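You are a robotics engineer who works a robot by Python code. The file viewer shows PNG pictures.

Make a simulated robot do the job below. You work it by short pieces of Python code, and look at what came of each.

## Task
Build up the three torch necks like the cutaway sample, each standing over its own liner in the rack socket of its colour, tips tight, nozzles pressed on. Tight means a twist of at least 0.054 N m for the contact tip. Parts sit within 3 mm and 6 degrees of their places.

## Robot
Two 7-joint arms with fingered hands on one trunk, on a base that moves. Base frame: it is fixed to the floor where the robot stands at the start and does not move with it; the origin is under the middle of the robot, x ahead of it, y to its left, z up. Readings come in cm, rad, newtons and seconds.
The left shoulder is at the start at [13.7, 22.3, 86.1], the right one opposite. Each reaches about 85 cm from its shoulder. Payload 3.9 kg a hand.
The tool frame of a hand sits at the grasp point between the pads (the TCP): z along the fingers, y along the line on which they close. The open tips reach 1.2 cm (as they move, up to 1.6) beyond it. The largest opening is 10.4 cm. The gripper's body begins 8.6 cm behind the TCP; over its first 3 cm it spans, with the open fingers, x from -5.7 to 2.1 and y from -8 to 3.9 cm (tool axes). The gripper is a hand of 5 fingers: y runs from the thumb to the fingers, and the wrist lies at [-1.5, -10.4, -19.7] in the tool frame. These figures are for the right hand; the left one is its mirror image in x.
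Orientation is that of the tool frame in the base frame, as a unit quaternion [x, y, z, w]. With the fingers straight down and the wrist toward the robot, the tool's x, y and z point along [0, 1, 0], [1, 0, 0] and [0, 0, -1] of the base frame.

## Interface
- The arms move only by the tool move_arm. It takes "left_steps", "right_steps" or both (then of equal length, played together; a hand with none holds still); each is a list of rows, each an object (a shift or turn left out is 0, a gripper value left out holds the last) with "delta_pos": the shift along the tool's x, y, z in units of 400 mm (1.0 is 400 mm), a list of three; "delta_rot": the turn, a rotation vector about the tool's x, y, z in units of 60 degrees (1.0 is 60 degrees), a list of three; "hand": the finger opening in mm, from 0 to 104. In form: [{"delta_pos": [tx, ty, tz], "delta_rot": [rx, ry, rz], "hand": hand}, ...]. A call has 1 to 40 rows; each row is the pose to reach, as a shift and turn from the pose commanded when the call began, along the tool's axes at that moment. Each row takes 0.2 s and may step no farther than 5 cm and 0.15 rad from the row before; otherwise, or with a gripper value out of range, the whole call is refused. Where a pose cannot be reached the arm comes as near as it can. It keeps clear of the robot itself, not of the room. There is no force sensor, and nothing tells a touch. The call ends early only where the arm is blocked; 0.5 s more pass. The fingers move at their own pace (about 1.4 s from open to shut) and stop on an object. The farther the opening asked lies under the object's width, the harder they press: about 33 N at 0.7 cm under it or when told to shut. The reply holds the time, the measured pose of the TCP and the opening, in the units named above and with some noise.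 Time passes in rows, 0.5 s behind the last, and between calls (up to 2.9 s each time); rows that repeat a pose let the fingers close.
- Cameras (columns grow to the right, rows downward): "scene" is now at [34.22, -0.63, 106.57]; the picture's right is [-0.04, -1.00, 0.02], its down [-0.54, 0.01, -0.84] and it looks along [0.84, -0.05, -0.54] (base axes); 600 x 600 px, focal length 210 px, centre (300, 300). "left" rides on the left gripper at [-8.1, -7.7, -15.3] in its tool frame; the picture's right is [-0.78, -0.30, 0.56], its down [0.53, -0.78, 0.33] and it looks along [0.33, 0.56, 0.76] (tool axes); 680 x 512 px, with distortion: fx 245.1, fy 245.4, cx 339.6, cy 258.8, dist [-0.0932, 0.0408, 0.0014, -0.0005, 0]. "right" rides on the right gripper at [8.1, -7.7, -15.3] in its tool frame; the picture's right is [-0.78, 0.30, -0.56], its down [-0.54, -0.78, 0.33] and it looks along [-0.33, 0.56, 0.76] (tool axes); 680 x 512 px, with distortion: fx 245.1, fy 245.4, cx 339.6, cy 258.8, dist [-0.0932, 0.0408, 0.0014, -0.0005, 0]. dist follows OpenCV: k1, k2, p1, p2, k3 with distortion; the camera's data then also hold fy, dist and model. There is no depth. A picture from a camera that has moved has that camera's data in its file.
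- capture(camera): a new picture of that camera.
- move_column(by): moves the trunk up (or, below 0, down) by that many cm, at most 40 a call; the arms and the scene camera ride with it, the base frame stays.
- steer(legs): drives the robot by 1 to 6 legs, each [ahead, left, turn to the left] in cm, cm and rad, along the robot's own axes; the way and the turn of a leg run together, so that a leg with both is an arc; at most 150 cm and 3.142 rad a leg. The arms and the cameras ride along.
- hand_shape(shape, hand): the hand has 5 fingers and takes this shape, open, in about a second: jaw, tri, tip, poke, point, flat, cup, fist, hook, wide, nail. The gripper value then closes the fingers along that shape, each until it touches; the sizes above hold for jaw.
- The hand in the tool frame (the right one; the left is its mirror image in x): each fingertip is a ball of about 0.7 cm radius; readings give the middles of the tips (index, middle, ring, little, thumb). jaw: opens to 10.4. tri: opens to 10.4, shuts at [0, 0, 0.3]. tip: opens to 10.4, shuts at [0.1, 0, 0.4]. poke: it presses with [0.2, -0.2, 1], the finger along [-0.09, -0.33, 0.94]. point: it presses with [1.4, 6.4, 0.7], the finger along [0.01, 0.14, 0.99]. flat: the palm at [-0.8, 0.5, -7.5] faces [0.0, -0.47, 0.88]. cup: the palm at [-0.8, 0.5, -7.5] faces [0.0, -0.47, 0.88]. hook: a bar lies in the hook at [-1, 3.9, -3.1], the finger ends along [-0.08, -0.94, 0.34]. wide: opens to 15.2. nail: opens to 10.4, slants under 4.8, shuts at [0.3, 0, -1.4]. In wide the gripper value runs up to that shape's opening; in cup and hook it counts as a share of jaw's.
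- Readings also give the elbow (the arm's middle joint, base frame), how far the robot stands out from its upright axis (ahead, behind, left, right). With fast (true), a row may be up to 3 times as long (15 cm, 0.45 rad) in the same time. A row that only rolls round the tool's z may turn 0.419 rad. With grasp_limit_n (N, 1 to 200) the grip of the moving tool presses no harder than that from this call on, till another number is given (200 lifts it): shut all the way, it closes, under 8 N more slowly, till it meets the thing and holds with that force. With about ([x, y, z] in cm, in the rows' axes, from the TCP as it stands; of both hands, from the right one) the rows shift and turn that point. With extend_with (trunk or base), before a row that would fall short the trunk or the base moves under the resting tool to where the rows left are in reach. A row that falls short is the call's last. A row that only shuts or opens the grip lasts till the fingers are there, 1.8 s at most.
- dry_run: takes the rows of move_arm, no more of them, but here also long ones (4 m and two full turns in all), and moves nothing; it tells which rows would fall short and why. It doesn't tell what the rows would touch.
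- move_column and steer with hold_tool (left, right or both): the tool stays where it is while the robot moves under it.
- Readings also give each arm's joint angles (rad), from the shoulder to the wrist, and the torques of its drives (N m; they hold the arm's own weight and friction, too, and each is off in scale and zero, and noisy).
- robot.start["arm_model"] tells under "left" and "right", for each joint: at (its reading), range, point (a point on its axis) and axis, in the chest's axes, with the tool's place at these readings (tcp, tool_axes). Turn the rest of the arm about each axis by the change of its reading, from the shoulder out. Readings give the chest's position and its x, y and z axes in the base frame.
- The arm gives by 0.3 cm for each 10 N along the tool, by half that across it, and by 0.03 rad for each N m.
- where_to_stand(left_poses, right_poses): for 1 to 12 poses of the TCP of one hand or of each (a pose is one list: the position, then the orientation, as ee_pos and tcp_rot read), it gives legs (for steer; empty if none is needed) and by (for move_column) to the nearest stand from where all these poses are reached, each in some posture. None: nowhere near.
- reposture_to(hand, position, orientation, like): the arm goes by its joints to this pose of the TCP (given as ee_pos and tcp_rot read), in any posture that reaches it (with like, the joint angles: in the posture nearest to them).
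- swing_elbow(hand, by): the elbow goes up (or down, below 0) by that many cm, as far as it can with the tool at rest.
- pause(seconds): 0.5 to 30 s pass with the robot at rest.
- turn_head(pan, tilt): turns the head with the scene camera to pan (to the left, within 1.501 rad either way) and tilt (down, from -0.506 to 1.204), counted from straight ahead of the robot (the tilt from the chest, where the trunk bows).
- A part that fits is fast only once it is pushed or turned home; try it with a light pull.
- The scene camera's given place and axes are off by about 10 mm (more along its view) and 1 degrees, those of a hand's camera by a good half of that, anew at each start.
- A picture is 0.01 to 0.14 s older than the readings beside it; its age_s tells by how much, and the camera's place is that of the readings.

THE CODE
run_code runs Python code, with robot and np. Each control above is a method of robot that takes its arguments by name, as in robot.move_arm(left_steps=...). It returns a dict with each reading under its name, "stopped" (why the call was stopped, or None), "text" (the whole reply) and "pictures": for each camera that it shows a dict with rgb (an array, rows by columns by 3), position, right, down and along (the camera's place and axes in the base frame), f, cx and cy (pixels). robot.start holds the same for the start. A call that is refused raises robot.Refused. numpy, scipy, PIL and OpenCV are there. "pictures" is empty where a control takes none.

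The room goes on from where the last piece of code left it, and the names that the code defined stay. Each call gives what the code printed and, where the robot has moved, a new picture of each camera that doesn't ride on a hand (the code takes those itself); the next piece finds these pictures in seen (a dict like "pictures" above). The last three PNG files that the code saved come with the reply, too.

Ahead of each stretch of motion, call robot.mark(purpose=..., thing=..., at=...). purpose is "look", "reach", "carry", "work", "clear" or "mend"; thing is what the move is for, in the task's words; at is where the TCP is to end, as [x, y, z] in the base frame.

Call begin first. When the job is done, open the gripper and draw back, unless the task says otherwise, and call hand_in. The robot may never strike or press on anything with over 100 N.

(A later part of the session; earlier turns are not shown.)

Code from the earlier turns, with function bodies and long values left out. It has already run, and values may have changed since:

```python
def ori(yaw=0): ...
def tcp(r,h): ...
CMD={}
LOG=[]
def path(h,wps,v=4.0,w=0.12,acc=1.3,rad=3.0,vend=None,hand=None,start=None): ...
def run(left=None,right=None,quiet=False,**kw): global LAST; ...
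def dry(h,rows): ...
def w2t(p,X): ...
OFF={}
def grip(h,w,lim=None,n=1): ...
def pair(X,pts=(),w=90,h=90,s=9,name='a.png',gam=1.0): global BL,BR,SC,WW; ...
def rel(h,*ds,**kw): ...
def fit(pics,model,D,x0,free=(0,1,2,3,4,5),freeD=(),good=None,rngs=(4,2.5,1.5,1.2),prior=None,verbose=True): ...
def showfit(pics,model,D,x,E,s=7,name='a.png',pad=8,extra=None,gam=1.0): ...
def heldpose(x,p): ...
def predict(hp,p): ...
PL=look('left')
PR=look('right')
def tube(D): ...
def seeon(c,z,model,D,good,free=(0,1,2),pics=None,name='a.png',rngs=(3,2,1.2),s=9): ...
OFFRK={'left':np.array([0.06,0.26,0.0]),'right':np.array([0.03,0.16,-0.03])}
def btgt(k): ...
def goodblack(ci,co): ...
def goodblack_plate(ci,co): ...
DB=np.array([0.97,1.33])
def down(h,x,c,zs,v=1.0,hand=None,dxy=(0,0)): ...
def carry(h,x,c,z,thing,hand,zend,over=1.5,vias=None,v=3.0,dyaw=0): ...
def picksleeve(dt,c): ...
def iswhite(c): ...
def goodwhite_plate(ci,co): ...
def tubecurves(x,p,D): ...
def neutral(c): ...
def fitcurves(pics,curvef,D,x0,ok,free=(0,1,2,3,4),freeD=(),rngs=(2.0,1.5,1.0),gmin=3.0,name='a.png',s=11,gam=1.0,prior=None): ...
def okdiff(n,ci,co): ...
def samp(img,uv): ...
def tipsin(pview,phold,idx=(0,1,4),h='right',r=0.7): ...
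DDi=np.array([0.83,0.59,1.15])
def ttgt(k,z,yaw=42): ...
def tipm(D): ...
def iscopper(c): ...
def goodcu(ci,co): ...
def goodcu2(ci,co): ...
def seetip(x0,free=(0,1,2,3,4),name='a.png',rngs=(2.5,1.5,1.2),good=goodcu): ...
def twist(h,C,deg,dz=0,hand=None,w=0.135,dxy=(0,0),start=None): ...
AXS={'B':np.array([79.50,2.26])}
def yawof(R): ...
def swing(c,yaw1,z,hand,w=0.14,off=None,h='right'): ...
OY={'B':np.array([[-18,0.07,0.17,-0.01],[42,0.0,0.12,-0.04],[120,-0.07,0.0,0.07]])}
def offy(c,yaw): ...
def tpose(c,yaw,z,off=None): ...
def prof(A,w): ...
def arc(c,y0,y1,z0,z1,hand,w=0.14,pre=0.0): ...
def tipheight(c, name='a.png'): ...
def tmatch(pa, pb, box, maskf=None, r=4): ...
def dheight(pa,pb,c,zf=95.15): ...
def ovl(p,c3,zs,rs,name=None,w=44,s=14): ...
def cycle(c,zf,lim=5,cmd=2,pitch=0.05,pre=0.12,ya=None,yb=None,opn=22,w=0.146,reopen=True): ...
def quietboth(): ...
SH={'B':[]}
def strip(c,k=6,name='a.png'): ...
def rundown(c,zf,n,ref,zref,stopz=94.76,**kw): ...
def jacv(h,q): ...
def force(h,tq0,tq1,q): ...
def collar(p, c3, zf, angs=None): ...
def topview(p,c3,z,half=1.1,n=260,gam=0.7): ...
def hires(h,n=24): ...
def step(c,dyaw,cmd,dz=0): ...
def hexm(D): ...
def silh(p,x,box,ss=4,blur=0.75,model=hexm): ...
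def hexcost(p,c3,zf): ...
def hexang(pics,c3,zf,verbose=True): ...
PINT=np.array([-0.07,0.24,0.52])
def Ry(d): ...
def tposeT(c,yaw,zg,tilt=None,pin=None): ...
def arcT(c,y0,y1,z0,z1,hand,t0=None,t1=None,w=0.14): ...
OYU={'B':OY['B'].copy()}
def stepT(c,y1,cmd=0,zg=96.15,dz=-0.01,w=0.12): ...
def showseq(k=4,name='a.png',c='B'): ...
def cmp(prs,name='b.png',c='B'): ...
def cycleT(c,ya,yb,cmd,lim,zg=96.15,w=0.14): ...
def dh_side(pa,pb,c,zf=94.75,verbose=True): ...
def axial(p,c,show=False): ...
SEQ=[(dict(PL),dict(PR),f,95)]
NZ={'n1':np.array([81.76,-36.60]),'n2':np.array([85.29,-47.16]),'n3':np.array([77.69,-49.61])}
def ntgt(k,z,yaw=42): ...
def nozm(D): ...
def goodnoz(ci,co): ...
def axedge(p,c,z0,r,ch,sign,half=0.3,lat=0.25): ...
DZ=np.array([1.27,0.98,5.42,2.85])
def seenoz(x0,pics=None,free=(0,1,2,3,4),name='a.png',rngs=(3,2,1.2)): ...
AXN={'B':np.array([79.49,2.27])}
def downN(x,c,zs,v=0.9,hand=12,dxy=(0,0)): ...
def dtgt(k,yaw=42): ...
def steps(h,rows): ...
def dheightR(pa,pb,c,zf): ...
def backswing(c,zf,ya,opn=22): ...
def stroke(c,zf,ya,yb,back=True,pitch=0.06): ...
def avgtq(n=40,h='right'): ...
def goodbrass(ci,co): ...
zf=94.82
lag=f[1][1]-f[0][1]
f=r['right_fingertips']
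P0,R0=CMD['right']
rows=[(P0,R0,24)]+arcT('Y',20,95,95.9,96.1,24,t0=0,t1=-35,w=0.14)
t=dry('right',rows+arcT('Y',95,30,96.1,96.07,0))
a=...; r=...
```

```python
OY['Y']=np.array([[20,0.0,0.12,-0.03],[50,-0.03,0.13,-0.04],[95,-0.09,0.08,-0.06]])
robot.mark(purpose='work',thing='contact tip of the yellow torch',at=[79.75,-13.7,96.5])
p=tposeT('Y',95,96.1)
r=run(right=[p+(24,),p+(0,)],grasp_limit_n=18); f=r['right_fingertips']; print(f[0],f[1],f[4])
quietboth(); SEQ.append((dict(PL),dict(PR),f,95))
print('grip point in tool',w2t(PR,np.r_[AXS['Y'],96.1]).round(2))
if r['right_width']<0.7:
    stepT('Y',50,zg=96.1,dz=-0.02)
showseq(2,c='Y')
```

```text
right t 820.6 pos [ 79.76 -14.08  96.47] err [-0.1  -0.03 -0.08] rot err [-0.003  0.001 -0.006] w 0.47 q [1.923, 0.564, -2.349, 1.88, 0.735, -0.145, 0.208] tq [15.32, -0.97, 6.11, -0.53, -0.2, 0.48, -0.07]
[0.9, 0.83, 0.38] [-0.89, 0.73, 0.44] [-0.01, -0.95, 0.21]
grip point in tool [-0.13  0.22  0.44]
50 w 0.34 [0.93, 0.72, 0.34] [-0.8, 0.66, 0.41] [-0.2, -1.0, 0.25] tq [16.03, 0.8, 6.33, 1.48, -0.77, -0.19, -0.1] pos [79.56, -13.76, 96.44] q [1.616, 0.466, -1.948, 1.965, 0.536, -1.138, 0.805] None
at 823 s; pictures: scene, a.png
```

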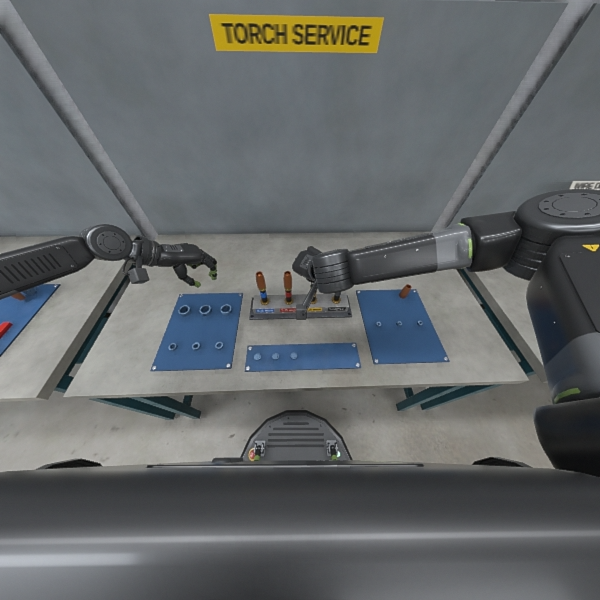

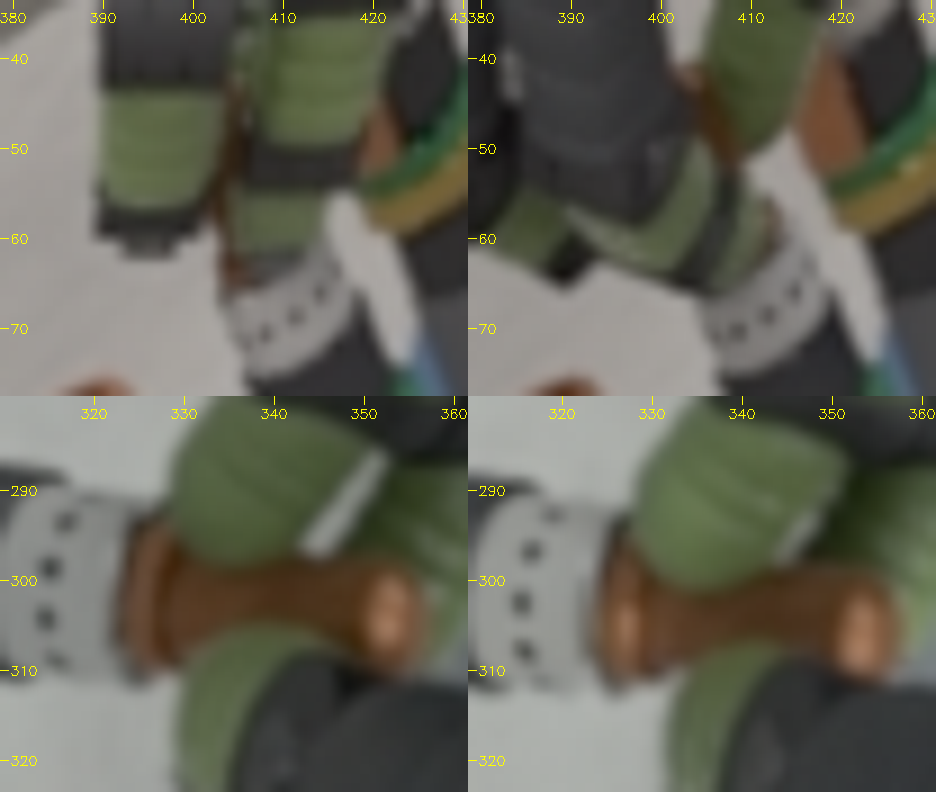

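```python
stepT('Y',32,zg=96.08,dz=-0.01)
showseq(3,c='Y',name='c.png')
robot.mark(purpose='clear',thing='contact tip of the yellow torch',at=[79.7,-13.6,100])
r=grip('right',28)
quietboth(); aL=axial(PL,'Y'); aR=axial(PR,'Y'); print(aL,aL[0]-aL[1],aR,aR[0]-aR[1])
x=seetip(np.r_[AXS['Y'],94.75,0,0,0])
T=ntgt('n2',84.9); Pg=T-np.array([0.0,0.08,0.05]); P0,R0=CMD['right']
rowsN=path('right',[(P0+(0,0,3.4),R0),(np.array([77,-19,103]),ori(42)@Ry(-18)),(np.array([78,-29,102]),42),(Pg+(-2,5,7.5),42),(Pg+(0,0,4.6),42),(Pg+(0,0,2.9),42)],v=4,acc=0.9,rad=2.0,hand=34)
print(np.array([r_[0] for r_ in rowsN]).round(1).tolist()); print(dry('right',rowsN+path('right',[(Pg,42)],start=rowsN[-1][:2],v=1)))
```

```text
32 w 0.11 [0.93, 0.72, 0.34] [-0.99, 0.46, 0.18] [-0.18, -0.86, 0.33] tq [14.46, 0.07, 5.88, 1.14, -0.53, -0.38, -0.03] pos [79.67, -13.59, 96.59] q [1.567, 0.335, -1.883, 1.876, 0.593, -1.431, 0.991] None
right t 825.8 pos [ 79.64 -13.57  96.37] err [-0.08  0.08 -0.12] rot err [-0.002 -0.001  0.002] w 2.77 q [1.567, 0.332, -1.887, 1.874, 0.593, -1.438, 0.991] tq [16.22, 0.16, 6.59, 1.25, -0.94, -0.26, -0.02]
  tips [0.98, 2.18, 0.38] [-0.86, 2.16, 0.4] [0.0, -2.23, 0.32]
[97.08  93.455 92.1  ] 3.6250000000000284 [97.06  93.465 92.035] 3.5950000000000557
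fit [ 80.08 -13.68  94.72] tilt/yaw deg [0.63 0.85 0.  ] n [32, 42] med res 0.17 sd [0.021 0.02  0.01  0.013 0.015] 
  flange in tool [0.5  0.19 1.56]
[[79.7, -13.6, 97.1], [79.7, -13.7, 98.5], [79.5, -14.2, 100.1], [78.7, -15.6, 101.0], [77.8, -17.4, 102.1], [77.1, -19.6, 102.9], [77.4, -23.2, 102.6], [77.8, -27.0, 102.2], [78.5, -30.4, 101.0], [79.7, -33.4, 98.8], [80.9, -36.4, 96.6], [82.1, -39.4, 94.4], [83.2, -42.5, 92.3], [84.3, -45.1, 90.7], [85.0, -46.8, 89.5], [85.1, -47.2, 88.3], [85.2, -47.3, 87.8]]
every row is in reach
right fingertips at the last pose, as now bent (base frame): [[86.1, -45.1, 84.4], [87.3, -46.5, 84.4], [86.3, -49.5, 90.4], [87.0, -50.5, 91.0], [83.5, -48.7, 84.5]]
at 826 s; pictures: scene, c.png, a.png
```

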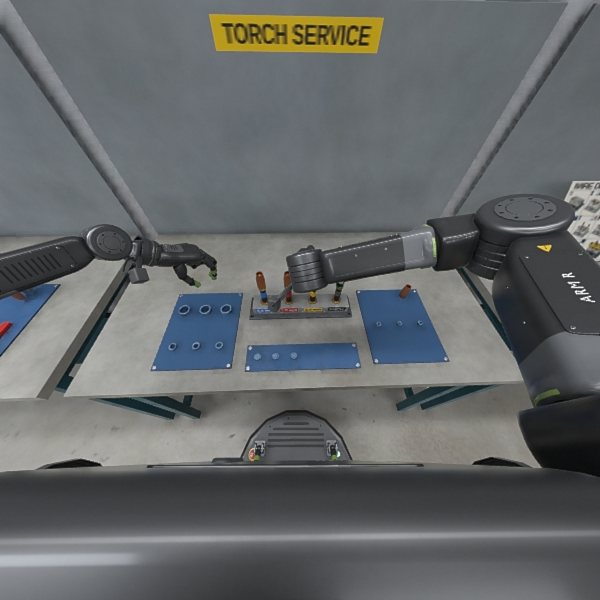

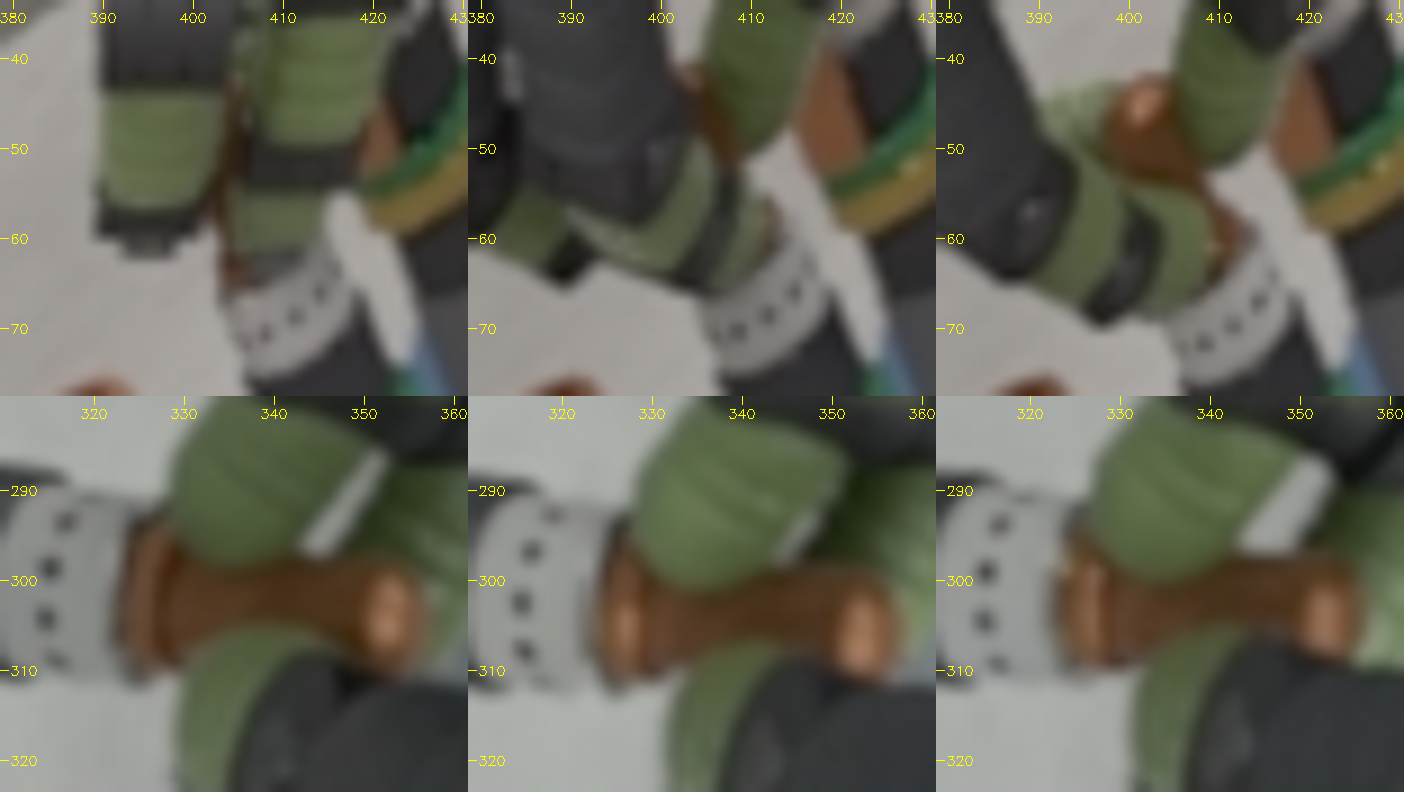

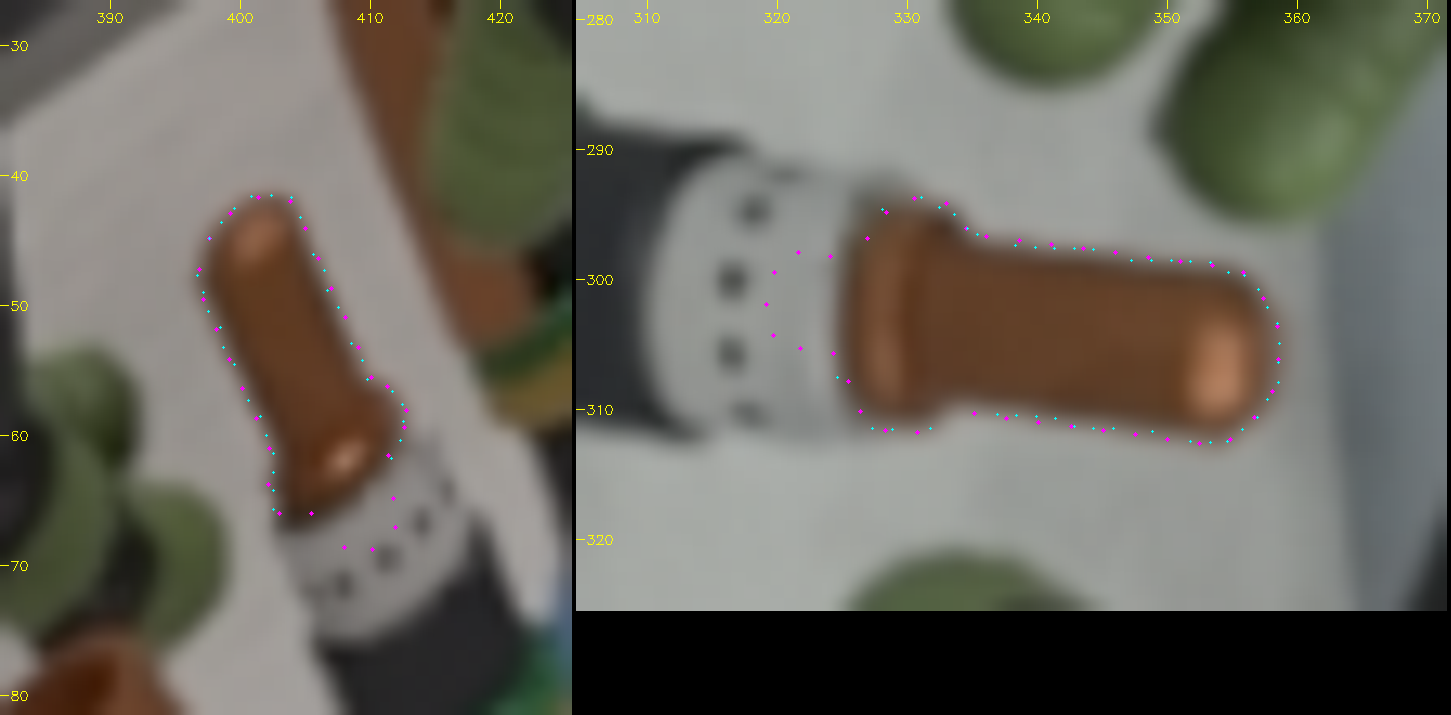

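```python
for i,r_ in enumerate(LOG):
    if 'right_ee_pos' not in r_: continue
    P,R=tcp(r_,'right')
    if R[2,2]>-0.92 and r_['right_width']<1.2 and P[2]>95 and r_['time_s']>250:
        f=r_['right_fingertips']; yv=R[:,1]
        print(i,r_['time_s'],'y',round(P[1],1),'yaw',round(np.degrees(np.arctan2(yv[1],yv[0]))),'w',r_['right_width'],f[0],f[1],f[4],r_['right_joint torques'][3:])
print(LOG[-2]['text'][:1500])
```

```text
157 436.7 y 1.9 yaw 140 w 0.38 [0.88, 0.9, 0.4] [-0.93, 0.8, 0.4] [0.03, -0.85, 0.24] [-2.95, 0.53, 0.17, -0.05]
158 438.9 y 1.9 yaw 95 w 0.34 [0.84, 0.64, 0.33] [-0.95, 0.78, 0.39] [-0.08, -0.93, 0.2] [-2.2, -0.52, -0.48, -0.1]
159 441.3 y 2.1 yaw 50 w 0.28 [0.81, 0.31, 0.19] [-0.83, 0.86, 0.36] [0.34, -0.61, 0.18] [-0.08, -0.62, -0.25, -0.06]
161 449.9 y 2.2 yaw 50 w 0.22 [0.8, 0.61, 0.35] [-0.9, 1.01, 0.41] [-0.01, -0.93, 0.36] [0.26, -0.35, -0.19, 0.0]
163 454.9 y 1.8 yaw 95 w 0.41 [0.91, 1.02, 0.4] [-0.82, 0.9, 0.34] [0.0, -0.89, 0.33] [-0.71, -0.3, 0.39, -0.06]
164 457.4 y 2.1 yaw 50 w 0.26 [0.93, 0.86, 0.29] [-0.83, 0.83, 0.36] [-0.17, -0.83, 0.35] [-0.1, -1.07, -0.44, -0.1]
209 634.6 y -6.1 yaw 95 w 0.25 [0.91, 0.86, 0.44] [-0.89, 0.68, 0.29] [0.02, -0.88, 0.4] [-0.41, -0.29, 0.61, -0.09]
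210 636.8 y -5.7 yaw 50 w 0.14 [0.89, 0.77, 0.31] [-0.9, 0.61, 0.41] [-0.2, -0.85, 0.26] [1.33, -0.79, -0.26, -0.16]
211 638.4 y -5.6 yaw 30 w 0.03 [0.92, 0.58, 0.32] [-0.74, 0.59, 0.39] [-0.2, -0.85, 0.26] [0.91, -0.22, -0.46, -0.04]
263 820.6 y -14.1 yaw 95 w 0.47 [0.9, 0.83, 0.38] [-0.89, 0.73, 0.44] [-0.01, -0.95, 0.21] [-0.53, -0.2, 0.48, -0.07]
264 822.9 y -13.8 yaw 50 w 0.34 [0.93, 0.72, 0.34] [-0.8, 0.66, 0.41] [-0.2, -1.0, 0.25] [1.48, -0.77, -0.19, -0.1]
265 824.2 y -13.6 yaw 32 w 0.11 [0.93, 0.72, 0.34] [-0.99, 0.46, 0.18] [-0.18, -0.86, 0.33] [1.14, -0.53, -0.38, -0.03]
time_s: 824.2
left_ee_pos: [78.5, 17.95, 96.09]
left_tcp_rot: [0.943, 0.325, 0.022, 0.064]
left_width: 2.88
left_shape: tri
left_fingertips: [[-0.93, 2.34, 0.44], [0.89, 2.24, 0.41], [2.59, -0.72, -5.64], [3.58, -0.79, -6.22], [-0.03, -2.34, 0.23]]
left_joint angles: [1.41, 1.169, -1.644, 1.73, 1.862, -0.642, -0.565]
left_joint torques: [14.1, 0.48, 7.67, 0.71, 0.3, 0.87, 0.01]
left_elbow: [45.62, 43.35, 120.99]
right_ee_pos: [79.67, -13.59, 96.59]
right_tcp_rot: [0.46, 0.835, -0.143, 0.264]
right_width: 0.11
right_shape: tri
right_fingertips: [[0.93, 0.72, 0.34], [-0.99, 0.46, 0.18], [-2.46, -0.44, -6.48], [-3.72, -0.59, -7.02], [-0.18, -0.86, 0.33]]
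right_joint angles: [1.567, 0.335, -1.883, 1.876, 0.593, -1.431, 0.991]
right_joint torques: [14.46, 0.07, 5.88, 1.14, -0.53, -0.38, -0.03]
right_elbow: [63.14, -39.64, 122.82]
right joints allow a turn about the tool's z of: [2.094, -3.491]
trunk travel left (down, up): [-35.1, 4.1]
robot x, y, heading: [30.07, -8.63, 0.006]
stands out: [54.0, 33.3, 58.6, 37.6]
chest position: [27.58, -8.31, 123.75]
chest axes: [[1.0, 0.0033, -0.0084], [-0.0033, 1.0, -0.0016], [0.0084, 0.0017, 1.0]]
head pan, tilt: [0.0, 0.948]
at 826 s; pictures: none, as the robot has not moved
```

```python
robot.mark(purpose='reach',thing='nozzle for the yellow torch',at=[float(v) for v in Pg])
r=run(right=rowsN)
OFF['right']=np.array(r['right_ee_pos'])-CMD['right'][0]
quietboth()
x,D,E=fit([PR],nozm,DZ,np.r_[NZ['n2'],80.45,0,0,0],free=(0,1),good=goodnoz,rngs=(4,2.5,1.5,1.2))
showfit([PR],nozm,D,x,E,s=8,pad=25,gam=0.8)
bt=w2t(PR,x[:3]); print(bt); xn=x
```

```text
right t 830.2 pos [ 85.19 -47.21  87.68] err [ 0.04  0.06 -0.07] rot err [0.001 0.002 0.004] w 3.25 q [1.286, 1.012, -1.628, 1.145, 2.077, -0.742, -0.894] tq [14.99, 4.12, 6.12, 1.38, 0.21, 0.49, -0.02]
fit [ 85.21 -47.16  80.45] tilt/yaw deg [0. 0. 0.] n [30] med res 0.21 sd [0.013 0.008] 
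[-0.131 -0.089  7.134]
at 830 s; pictures: scene, a.png
```

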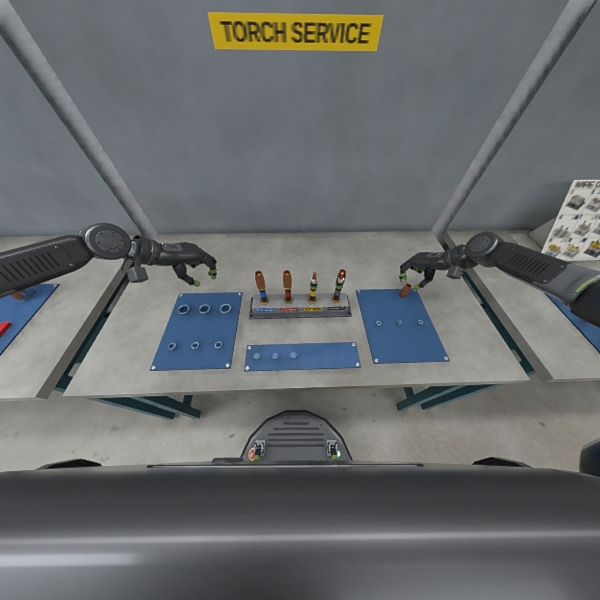

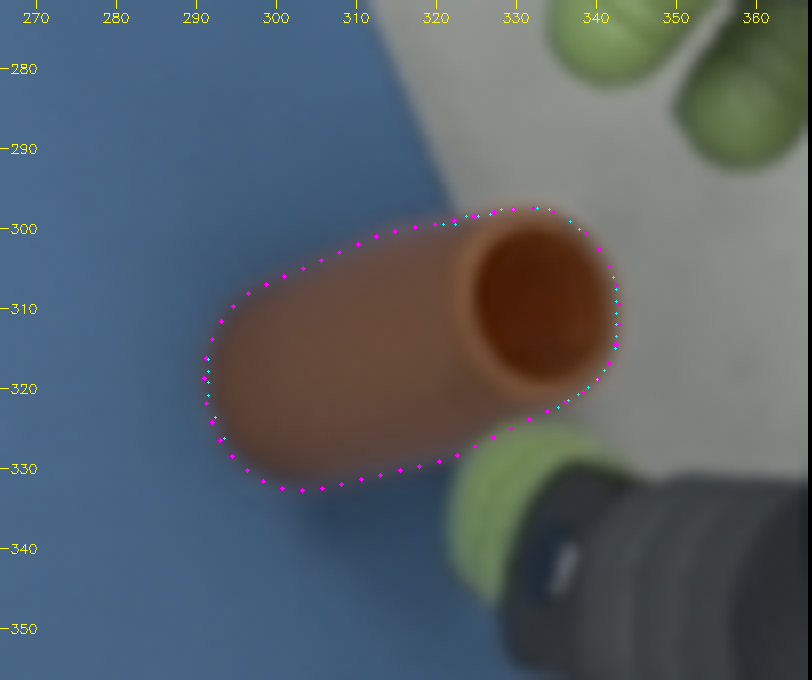

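```python
R=CMD['right'][1]; d=R@np.r_[bt[:2]-np.array([-0.07,0.08]),0]; print(d)
r=run(right=rel('right',d+(0,0,-0.7),d+(0,0,-2.7),v=0.9,acc=0.5,hand=34),quiet=True)
r=grip('right',12,9,n=2)
if r['right_width']<2.0 and r['right_width']>1.4:
    robot.mark(purpose='carry',thing='nozzle for the yellow torch',at=[80.0,-13.8,96.5])
    r=run(right=rel('right',(0,0,2),v=0.9,acc=0.5,hand=12))
    OFF['right']=np.array(r['right_ee_pos'])-CMD['right'][0]
    quietboth()
    x=seenoz(np.r_[xn[:2],82.45,0,0,0],pics=[PR],free=(0,1,3,4))
    print(r['right_fingertips'])
```

```text
[-0.085 -0.158  0.   ]
right t 833.1 pos [ 84.95 -47.29  85.05] err [-0.12  0.14 -0.  ] rot err [0.002 0.004 0.002] w 1.82 q [1.218, 0.979, -1.6, 1.087, 2.103, -0.716, -0.955] tq [15.09, 4.37, 6.23, 1.21, 0.3, 0.35, -0.06]
  tips [0.83, 1.5, 0.39] [-0.93, 1.62, 0.34] [0.02, -1.69, 0.3]
right t 834.4 pos [ 85.05 -47.38  87.15] err [-0.02  0.05  0.1 ] rot err [0.002 0.004 0.002] w 1.83 q [1.258, 1.007, -1.602, 1.134, 2.068, -0.74, -0.902] tq [14.55, 3.71, 6.74, 1.04, 0.4, 0.42, -0.09]
fit [ 85.21 -47.29  82.45] tilt/yaw deg [-2.08  0.56  0.  ] n [36] med res 0.1 sd [0.012 0.02  0.004 0.004] 
  base in tool [-0.2   0.02  4.56]
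[[0.76, 1.53, 0.43], [-0.75, 1.59, 0.36], [-2.62, -0.42, -6.49], [-3.72, -0.44, -7.07], [0.08, -1.65, 0.22]]
at 834 s; pictures: scene, a.png
```

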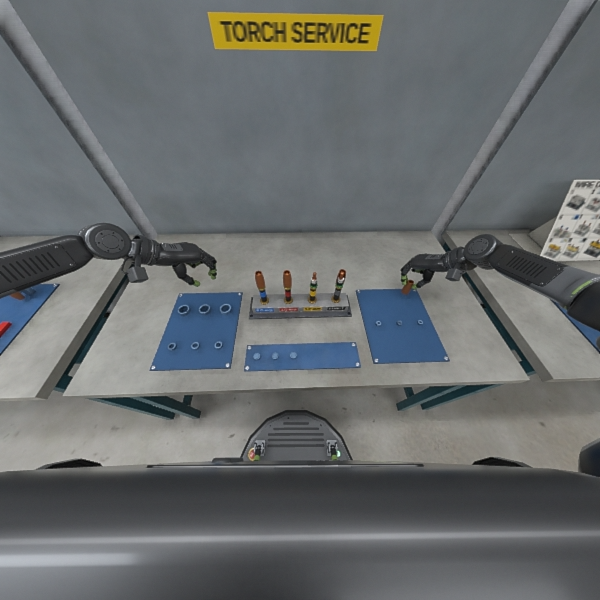

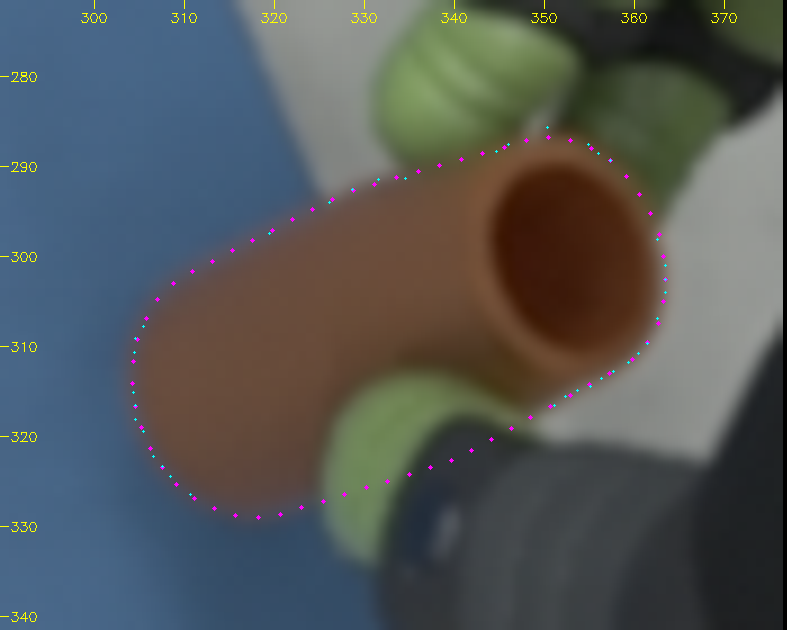

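```python
hp=heldpose(x,PR)
OFFRK['right']=np.array([-0.04,0.02,0.0])
rows=carry('right',x,'Y',97.7,'nozzle for the yellow torch',12,96.6,over=0.9,vias=lambda P0,R0,Pt,Rt:[(P0+(-1.2,2,5),R0),(np.array([78.5,-31,101.8]),Rt),(np.array([76.8,-22,104.5]),Rt),(Pt+(-0.8,-2,1.8),Rt)],v=4)
t=dry('right',rows); print(t)
if t.startswith('every'):
    r=run(right=rows)
    OFF['right']=np.array(r['right_ee_pos'])-CMD['right'][0]
    quietboth(); x=seenoz(predict(hp,PR)); tq0=r['right_joint torques']
    xdf,D=fitcurves([PL,PR],tubecurves,DDi,np.r_[AXS['Y'],93.5,0,0,0],lambda n,ci,co: n in('bo','s1','s2') and neutral(ci),free=(0,1),name='c.png')
    pair(np.r_[AXS['Y'],97.0],w=90,h=90,s=7,name='b.png',gam=0.75)
```

```text
[[85.0, -47.2, 87.5], [84.7, -46.8, 88.7], [84.2, -46.0, 90.5], [83.6, -44.6, 92.6], [82.5, -41.8, 94.5], [81.4, -38.8, 96.5], [80.3, -35.7, 98.6], [79.1, -32.7, 100.7], [78.2, -29.4, 102.3], [77.5, -25.8, 103.4], [77.0, -22.1, 104.3], [78.0, -18.9, 104.3], [79.0, -16.3, 104.0], [79.6, -14.6, 103.4], [79.9, -13.9, 102.7], [80.0, -13.8, 102.3]]
every row is in reach
right fingertips at the last pose, as now bent (base frame): [[80.5, -12.1, 101.9], [81.7, -13.2, 101.8], [81.2, -16.1, 108.6], [82.0, -17.0, 109.1], [78.7, -14.8, 102.0]]
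right t 838.7 pos [ 79.92 -13.71 102.17] err [-0.05  0.06 -0.09] rot err [-0.004 -0.    -0.003] w 1.59 q [1.585, 0.661, -1.635, 1.808, 1.25, -0.899, 0.543] tq [15.92, 0.49, 7.96, 1.15, -0.33, 0.84, -0.09]
fit [ 80.06 -13.36  97.52] tilt/yaw deg [1.22 1.2  0.01] n [44, 50] med res 0.2 sd [0.012 0.008 0.016 0.002 0.006] 
  base in tool [-0.08  0.05  4.67]
fit [ 80.09 -13.68  93.5 ] tilt [0. 0.] D [0.83 0.59 1.15] n [22, 23] med 0.21 sd [0.012 0.012]
at 839 s; pictures: scene, a.png, c.png, b.png
```

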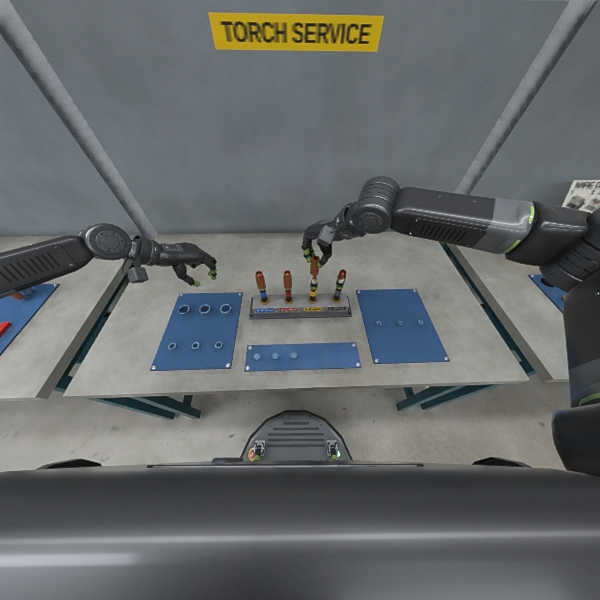

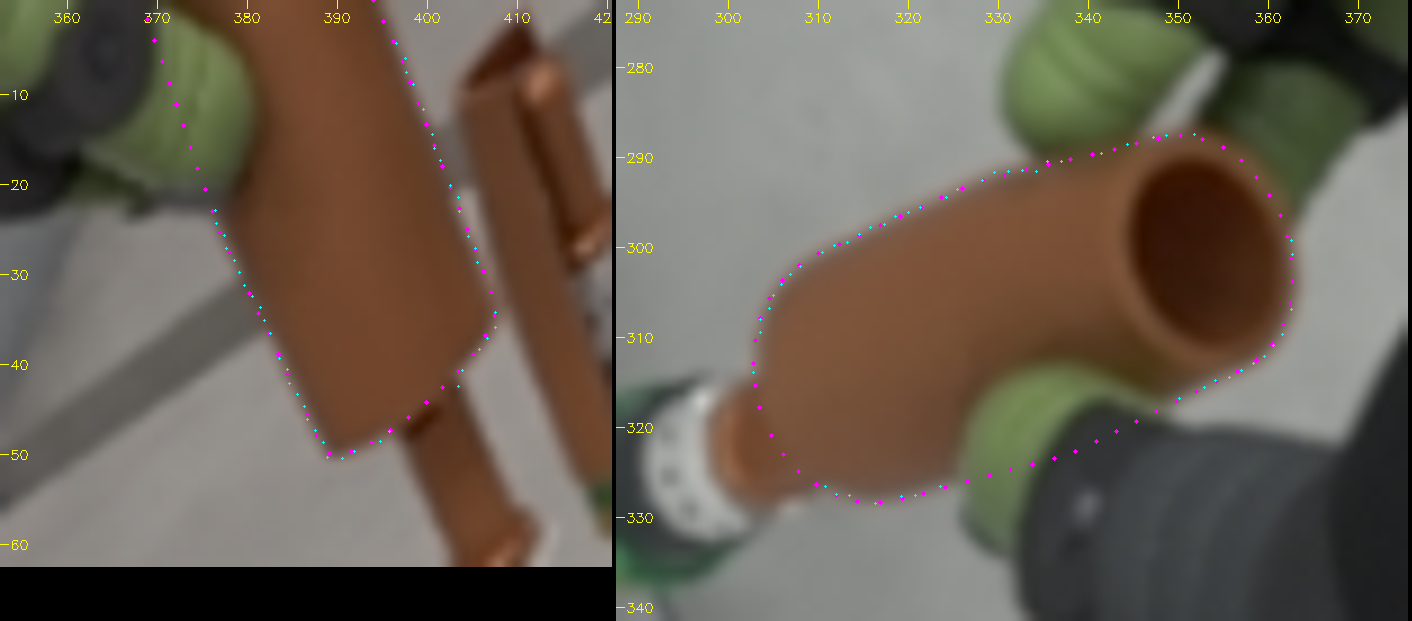

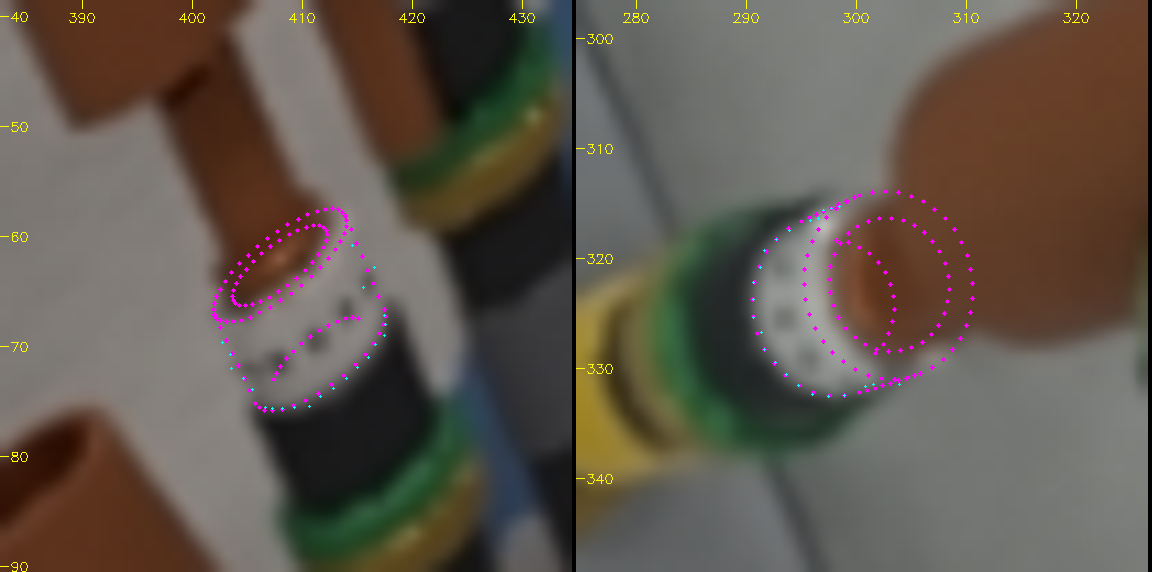

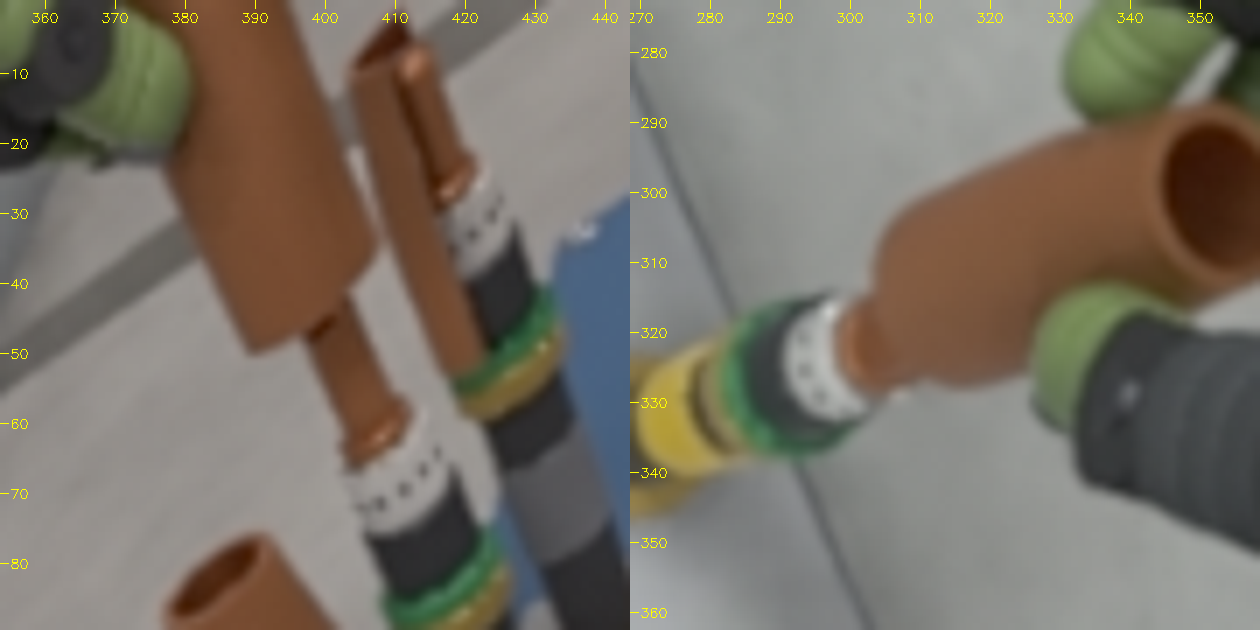

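```python
AXN['Y']=np.array([80.10,-13.69]); hp=heldpose(x,PR)
r=run(right=downN(x,'Y',[97.2,95.0],v=0.7))
OFF['right']=np.array(r['right_ee_pos'])-CMD['right'][0]
force('right',tq0,r['right_joint torques'],r['right_joint angles'])
quietboth(); x=seenoz(predict(hp,PR)); tq0=r['right_joint torques']
xs=seeon(AXS['Y'],92.12,tube,DB,goodblack,free=(0,1),name='b.png',s=8)
```

```text
right t 840.1 pos [ 79.87 -13.99  99.67] err [-0.04  0.01 -0.06] rot err [0.003 0.003 0.001] w 1.69 q [1.539, 0.661, -1.656, 1.817, 1.159, -0.873, 0.574] tq [15.99, -0.13, 7.75, 1.12, -0.38, 0.76, -0.09]
  force on hand [-0.2 -0.1  0.5] resid [ 0.28 -0.61 -0.03  0.04 -0.04 -0.05  0.01]
fit [ 80.24 -13.73  94.96] tilt/yaw deg [-0.19 -1.71  0.07] n [35, 52] med res 0.27 sd [0.017 0.009 0.018 0.003 0.005] 
  base in tool [-0.2   0.12  4.69]
fit [ 80.1  -13.67  92.12] tilt/yaw deg [0. 0. 0.] n [20, 11] med res 0.25 sd [0.014 0.019]
at 840 s; pictures: scene, a.png, b.png
```

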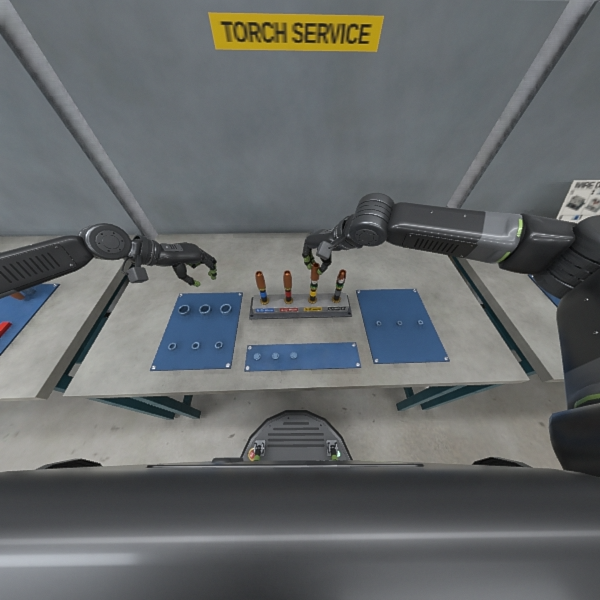

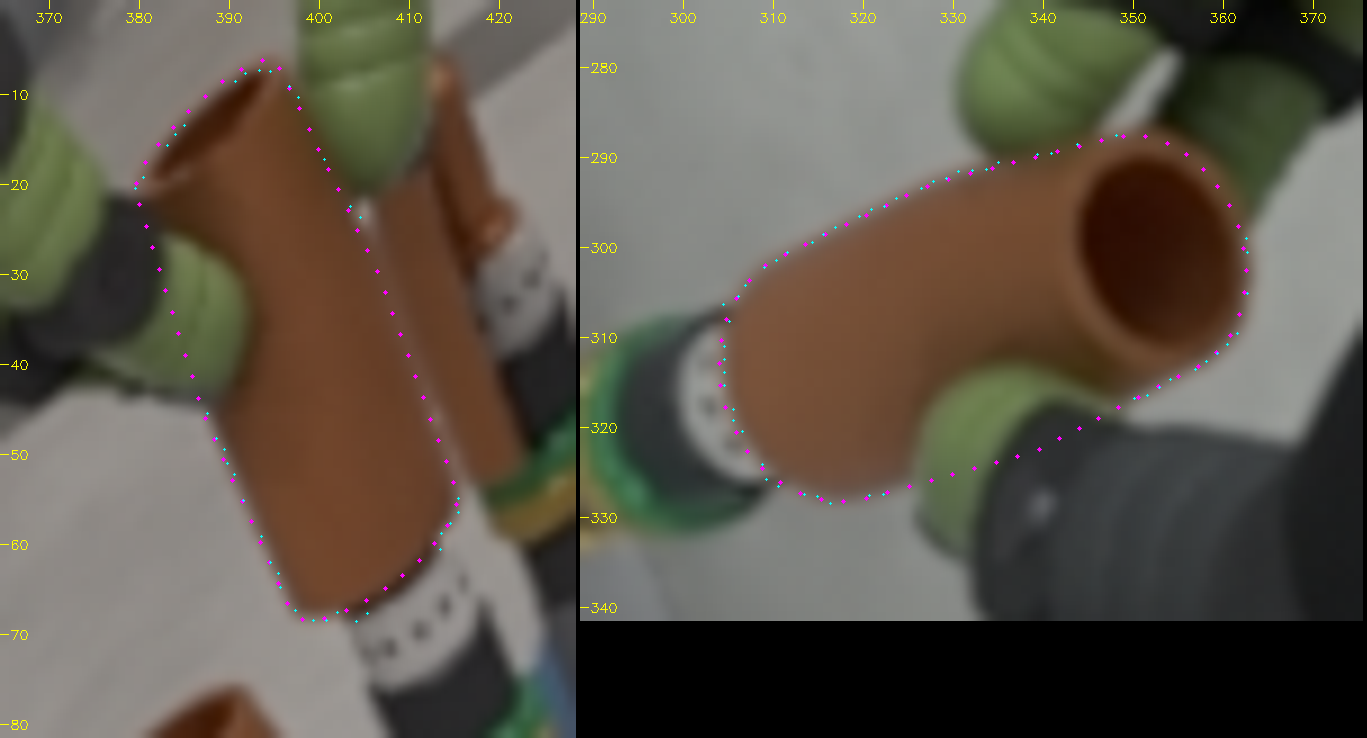

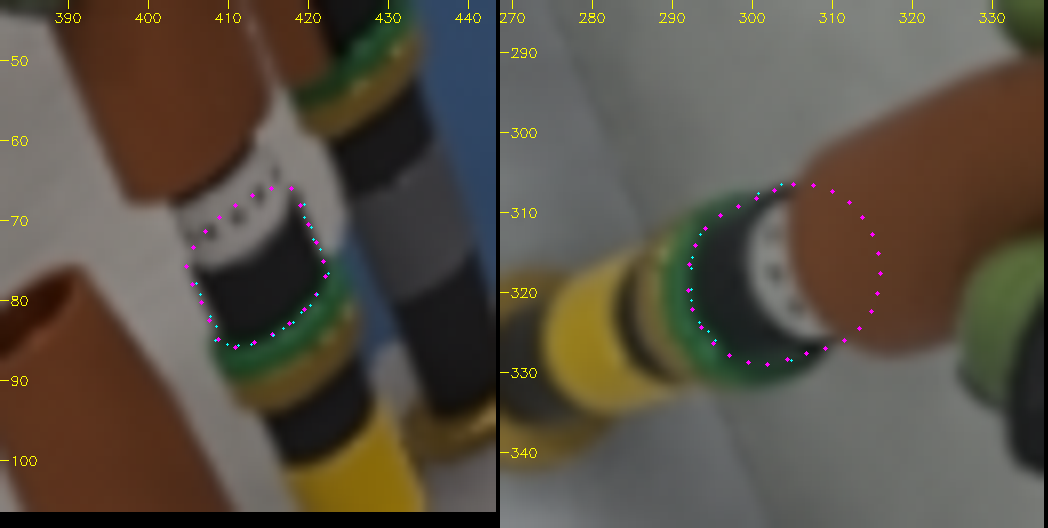

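```python
AXN['Y']=np.array([80.11,-13.68]); x[3:5]*=0.6; hp=heldpose(x,PR)
r=run(right=downN(x,'Y',[94.8,93.75],v=0.4))
OFF['right']=np.array(r['right_ee_pos'])-CMD['right'][0]
F=force('right',tq0,r['right_joint torques'],r['right_joint angles'])
quietboth(); x=seenoz(predict(hp,PR),name='b.png')
if F[2]<2 and np.linalg.norm(x[:2]-AXN['Y'])<0.16 and x[2]<93.95:
    tq0=r['right_joint torques']; x[3:5]*=0.6; hp=heldpose(x,PR)
    r=run(right=downN(x,'Y',[93.6,92.7],v=0.35))
    force('right',tq0,r['right_joint torques'],r['right_joint angles'])
    quietboth(); x=seenoz(predict(hp,PR))
```

```text
right t 841.4 pos [ 79.78 -13.96  98.47] err [-0.08 -0.01 -0.06] rot err [-0.002  0.002 -0.001] w 1.69 q [1.613, 0.644, -1.775, 1.805, 1.189, -0.798, 0.609] tq [15.73, 0.56, 7.77, 0.85, -0.46, 0.82, -0.08]
  force on hand [-0.7 -0.1  0.3] resid [-0.28  0.63  0.02 -0.02  0.02  0.04  0.02]
fit [ 80.05 -13.67  93.71] tilt/yaw deg [-0.1  -0.12  0.08] n [30, 47] med res 0.15 sd [0.012 0.008 0.015 0.002 0.005] 
  base in tool [-0.2   0.13  4.73]
right t 842.5 pos [ 79.78 -13.86  97.61] err [-0.14  0.11  0.09] rot err [-0.001 -0.003  0.001] w 1.7 q [1.593, 0.642, -1.778, 1.794, 1.169, -0.784, 0.611] tq [14.22, -0.32, 6.05, 1.07, -0.36, 0.38, -0.06]
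  force on hand [ 0.3 -0.1  3.8] resid [ 0.42 -0.76 -0.08  0.09 -0.07 -0.09  0.05]
fit [ 80.12 -13.69  92.91] tilt/yaw deg [-0.2   0.19  0.09] n [44, 45] med res 0.16 sd [0.012 0.008 0.01  0.002 0.005] 
  base in tool [-0.18  0.08  4.68]
at 842 s; pictures: scene, b.png, a.png
```

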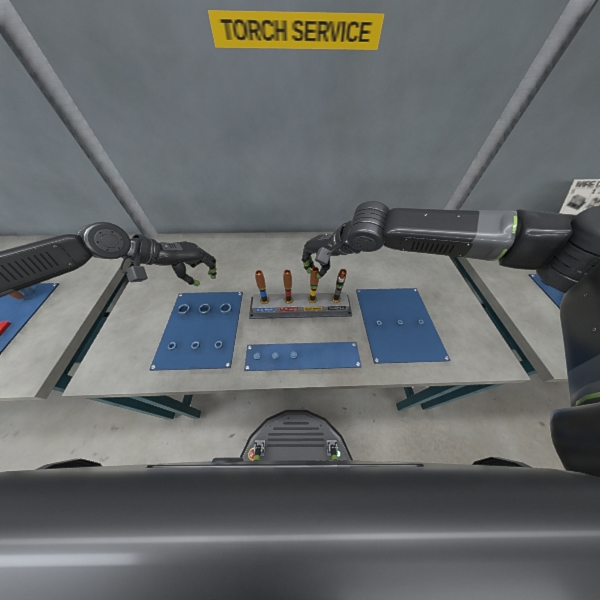

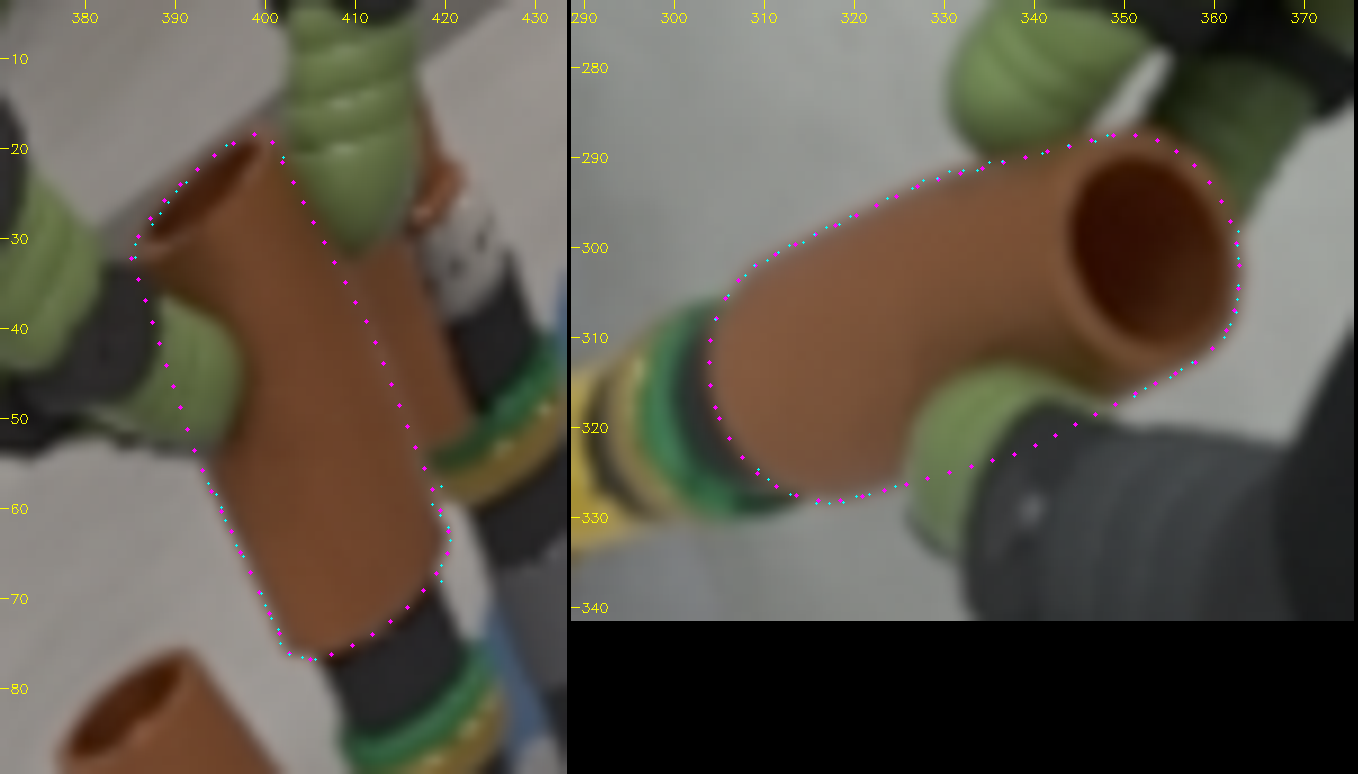

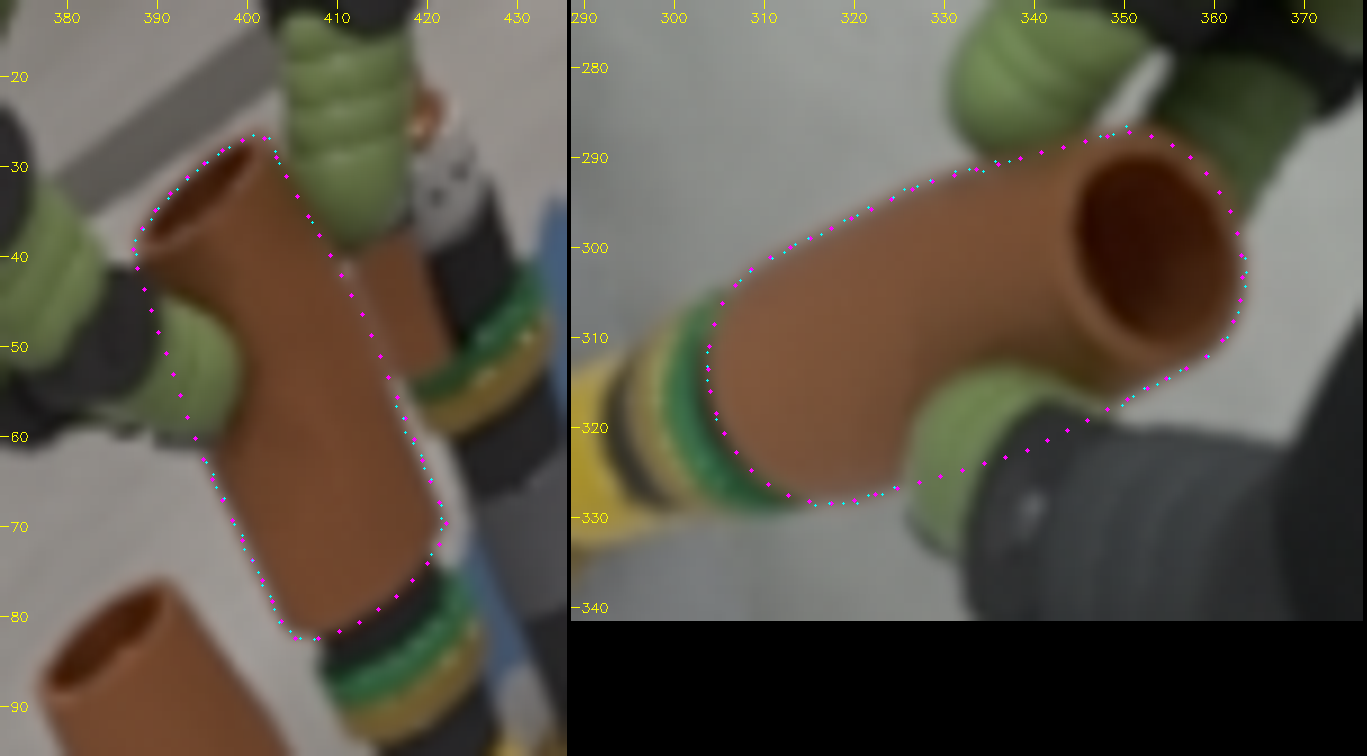

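```python
robot.mark(purpose='work',thing='nozzle of the yellow torch',at=[79.85,-13.85,96.6])
r=grip('right',6,18)
r=run(right=rel('right',(0,0,-1.8),v=0.3,acc=0.3,hand=6))
force('right',tq0,r['right_joint torques'],r['right_joint angles'])
quietboth(); x=seenoz(np.r_[AXS['Y'],92.1,0,0,0])
print(r['right_fingertips'])
pair(np.r_[AXS['Y'],94.0],w=100,h=100,s=7,name='b.png',gam=0.75)
```

```text
right t 843.0 pos [ 79.8  -13.83  97.6 ] err [-0.12  0.14  0.08] rot err [-0.001 -0.003  0.001] w 1.68 q [1.593, 0.642, -1.778, 1.794, 1.169, -0.784, 0.611] tq [14.45, 0.38, 6.05, 1.25, -0.37, 0.27, -0.06]
  tips [0.91, 1.53, 0.35] [-0.94, 1.56, 0.46] [-0.02, -1.49, 0.19]
right t 844.7 pos [ 79.94 -13.8   96.54] err [0.02 0.17 0.82] rot err [ 0.004 -0.013  0.001] w 1.71 q [1.566, 0.639, -1.78, 1.785, 1.133, -0.764, 0.62] tq [7.77, 0.07, 0.9, 1.58, 0.06, -0.75, -0.11]
  force on hand [ 1.1 -0.4 15.8] resid [ 0.02 -0.15 -0.06  0.4  -0.17 -0.07  0.09]
fit [ 80.11 -13.66  92.06] tilt/yaw deg [-0.64  1.09  0.  ] n [38, 52] med res 0.16 sd [0.012 0.008 0.015 0.002 0.004] 
  base in tool [-0.17 -0.06  4.53]
[[0.82, 1.41, 0.4], [-0.83, 1.53, 0.38], [-2.62, -0.42, -6.49], [-3.72, -0.44, -7.07], [-0.11, -1.6, 0.36]]
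at 845 s; pictures: scene, a.png, b.png
```

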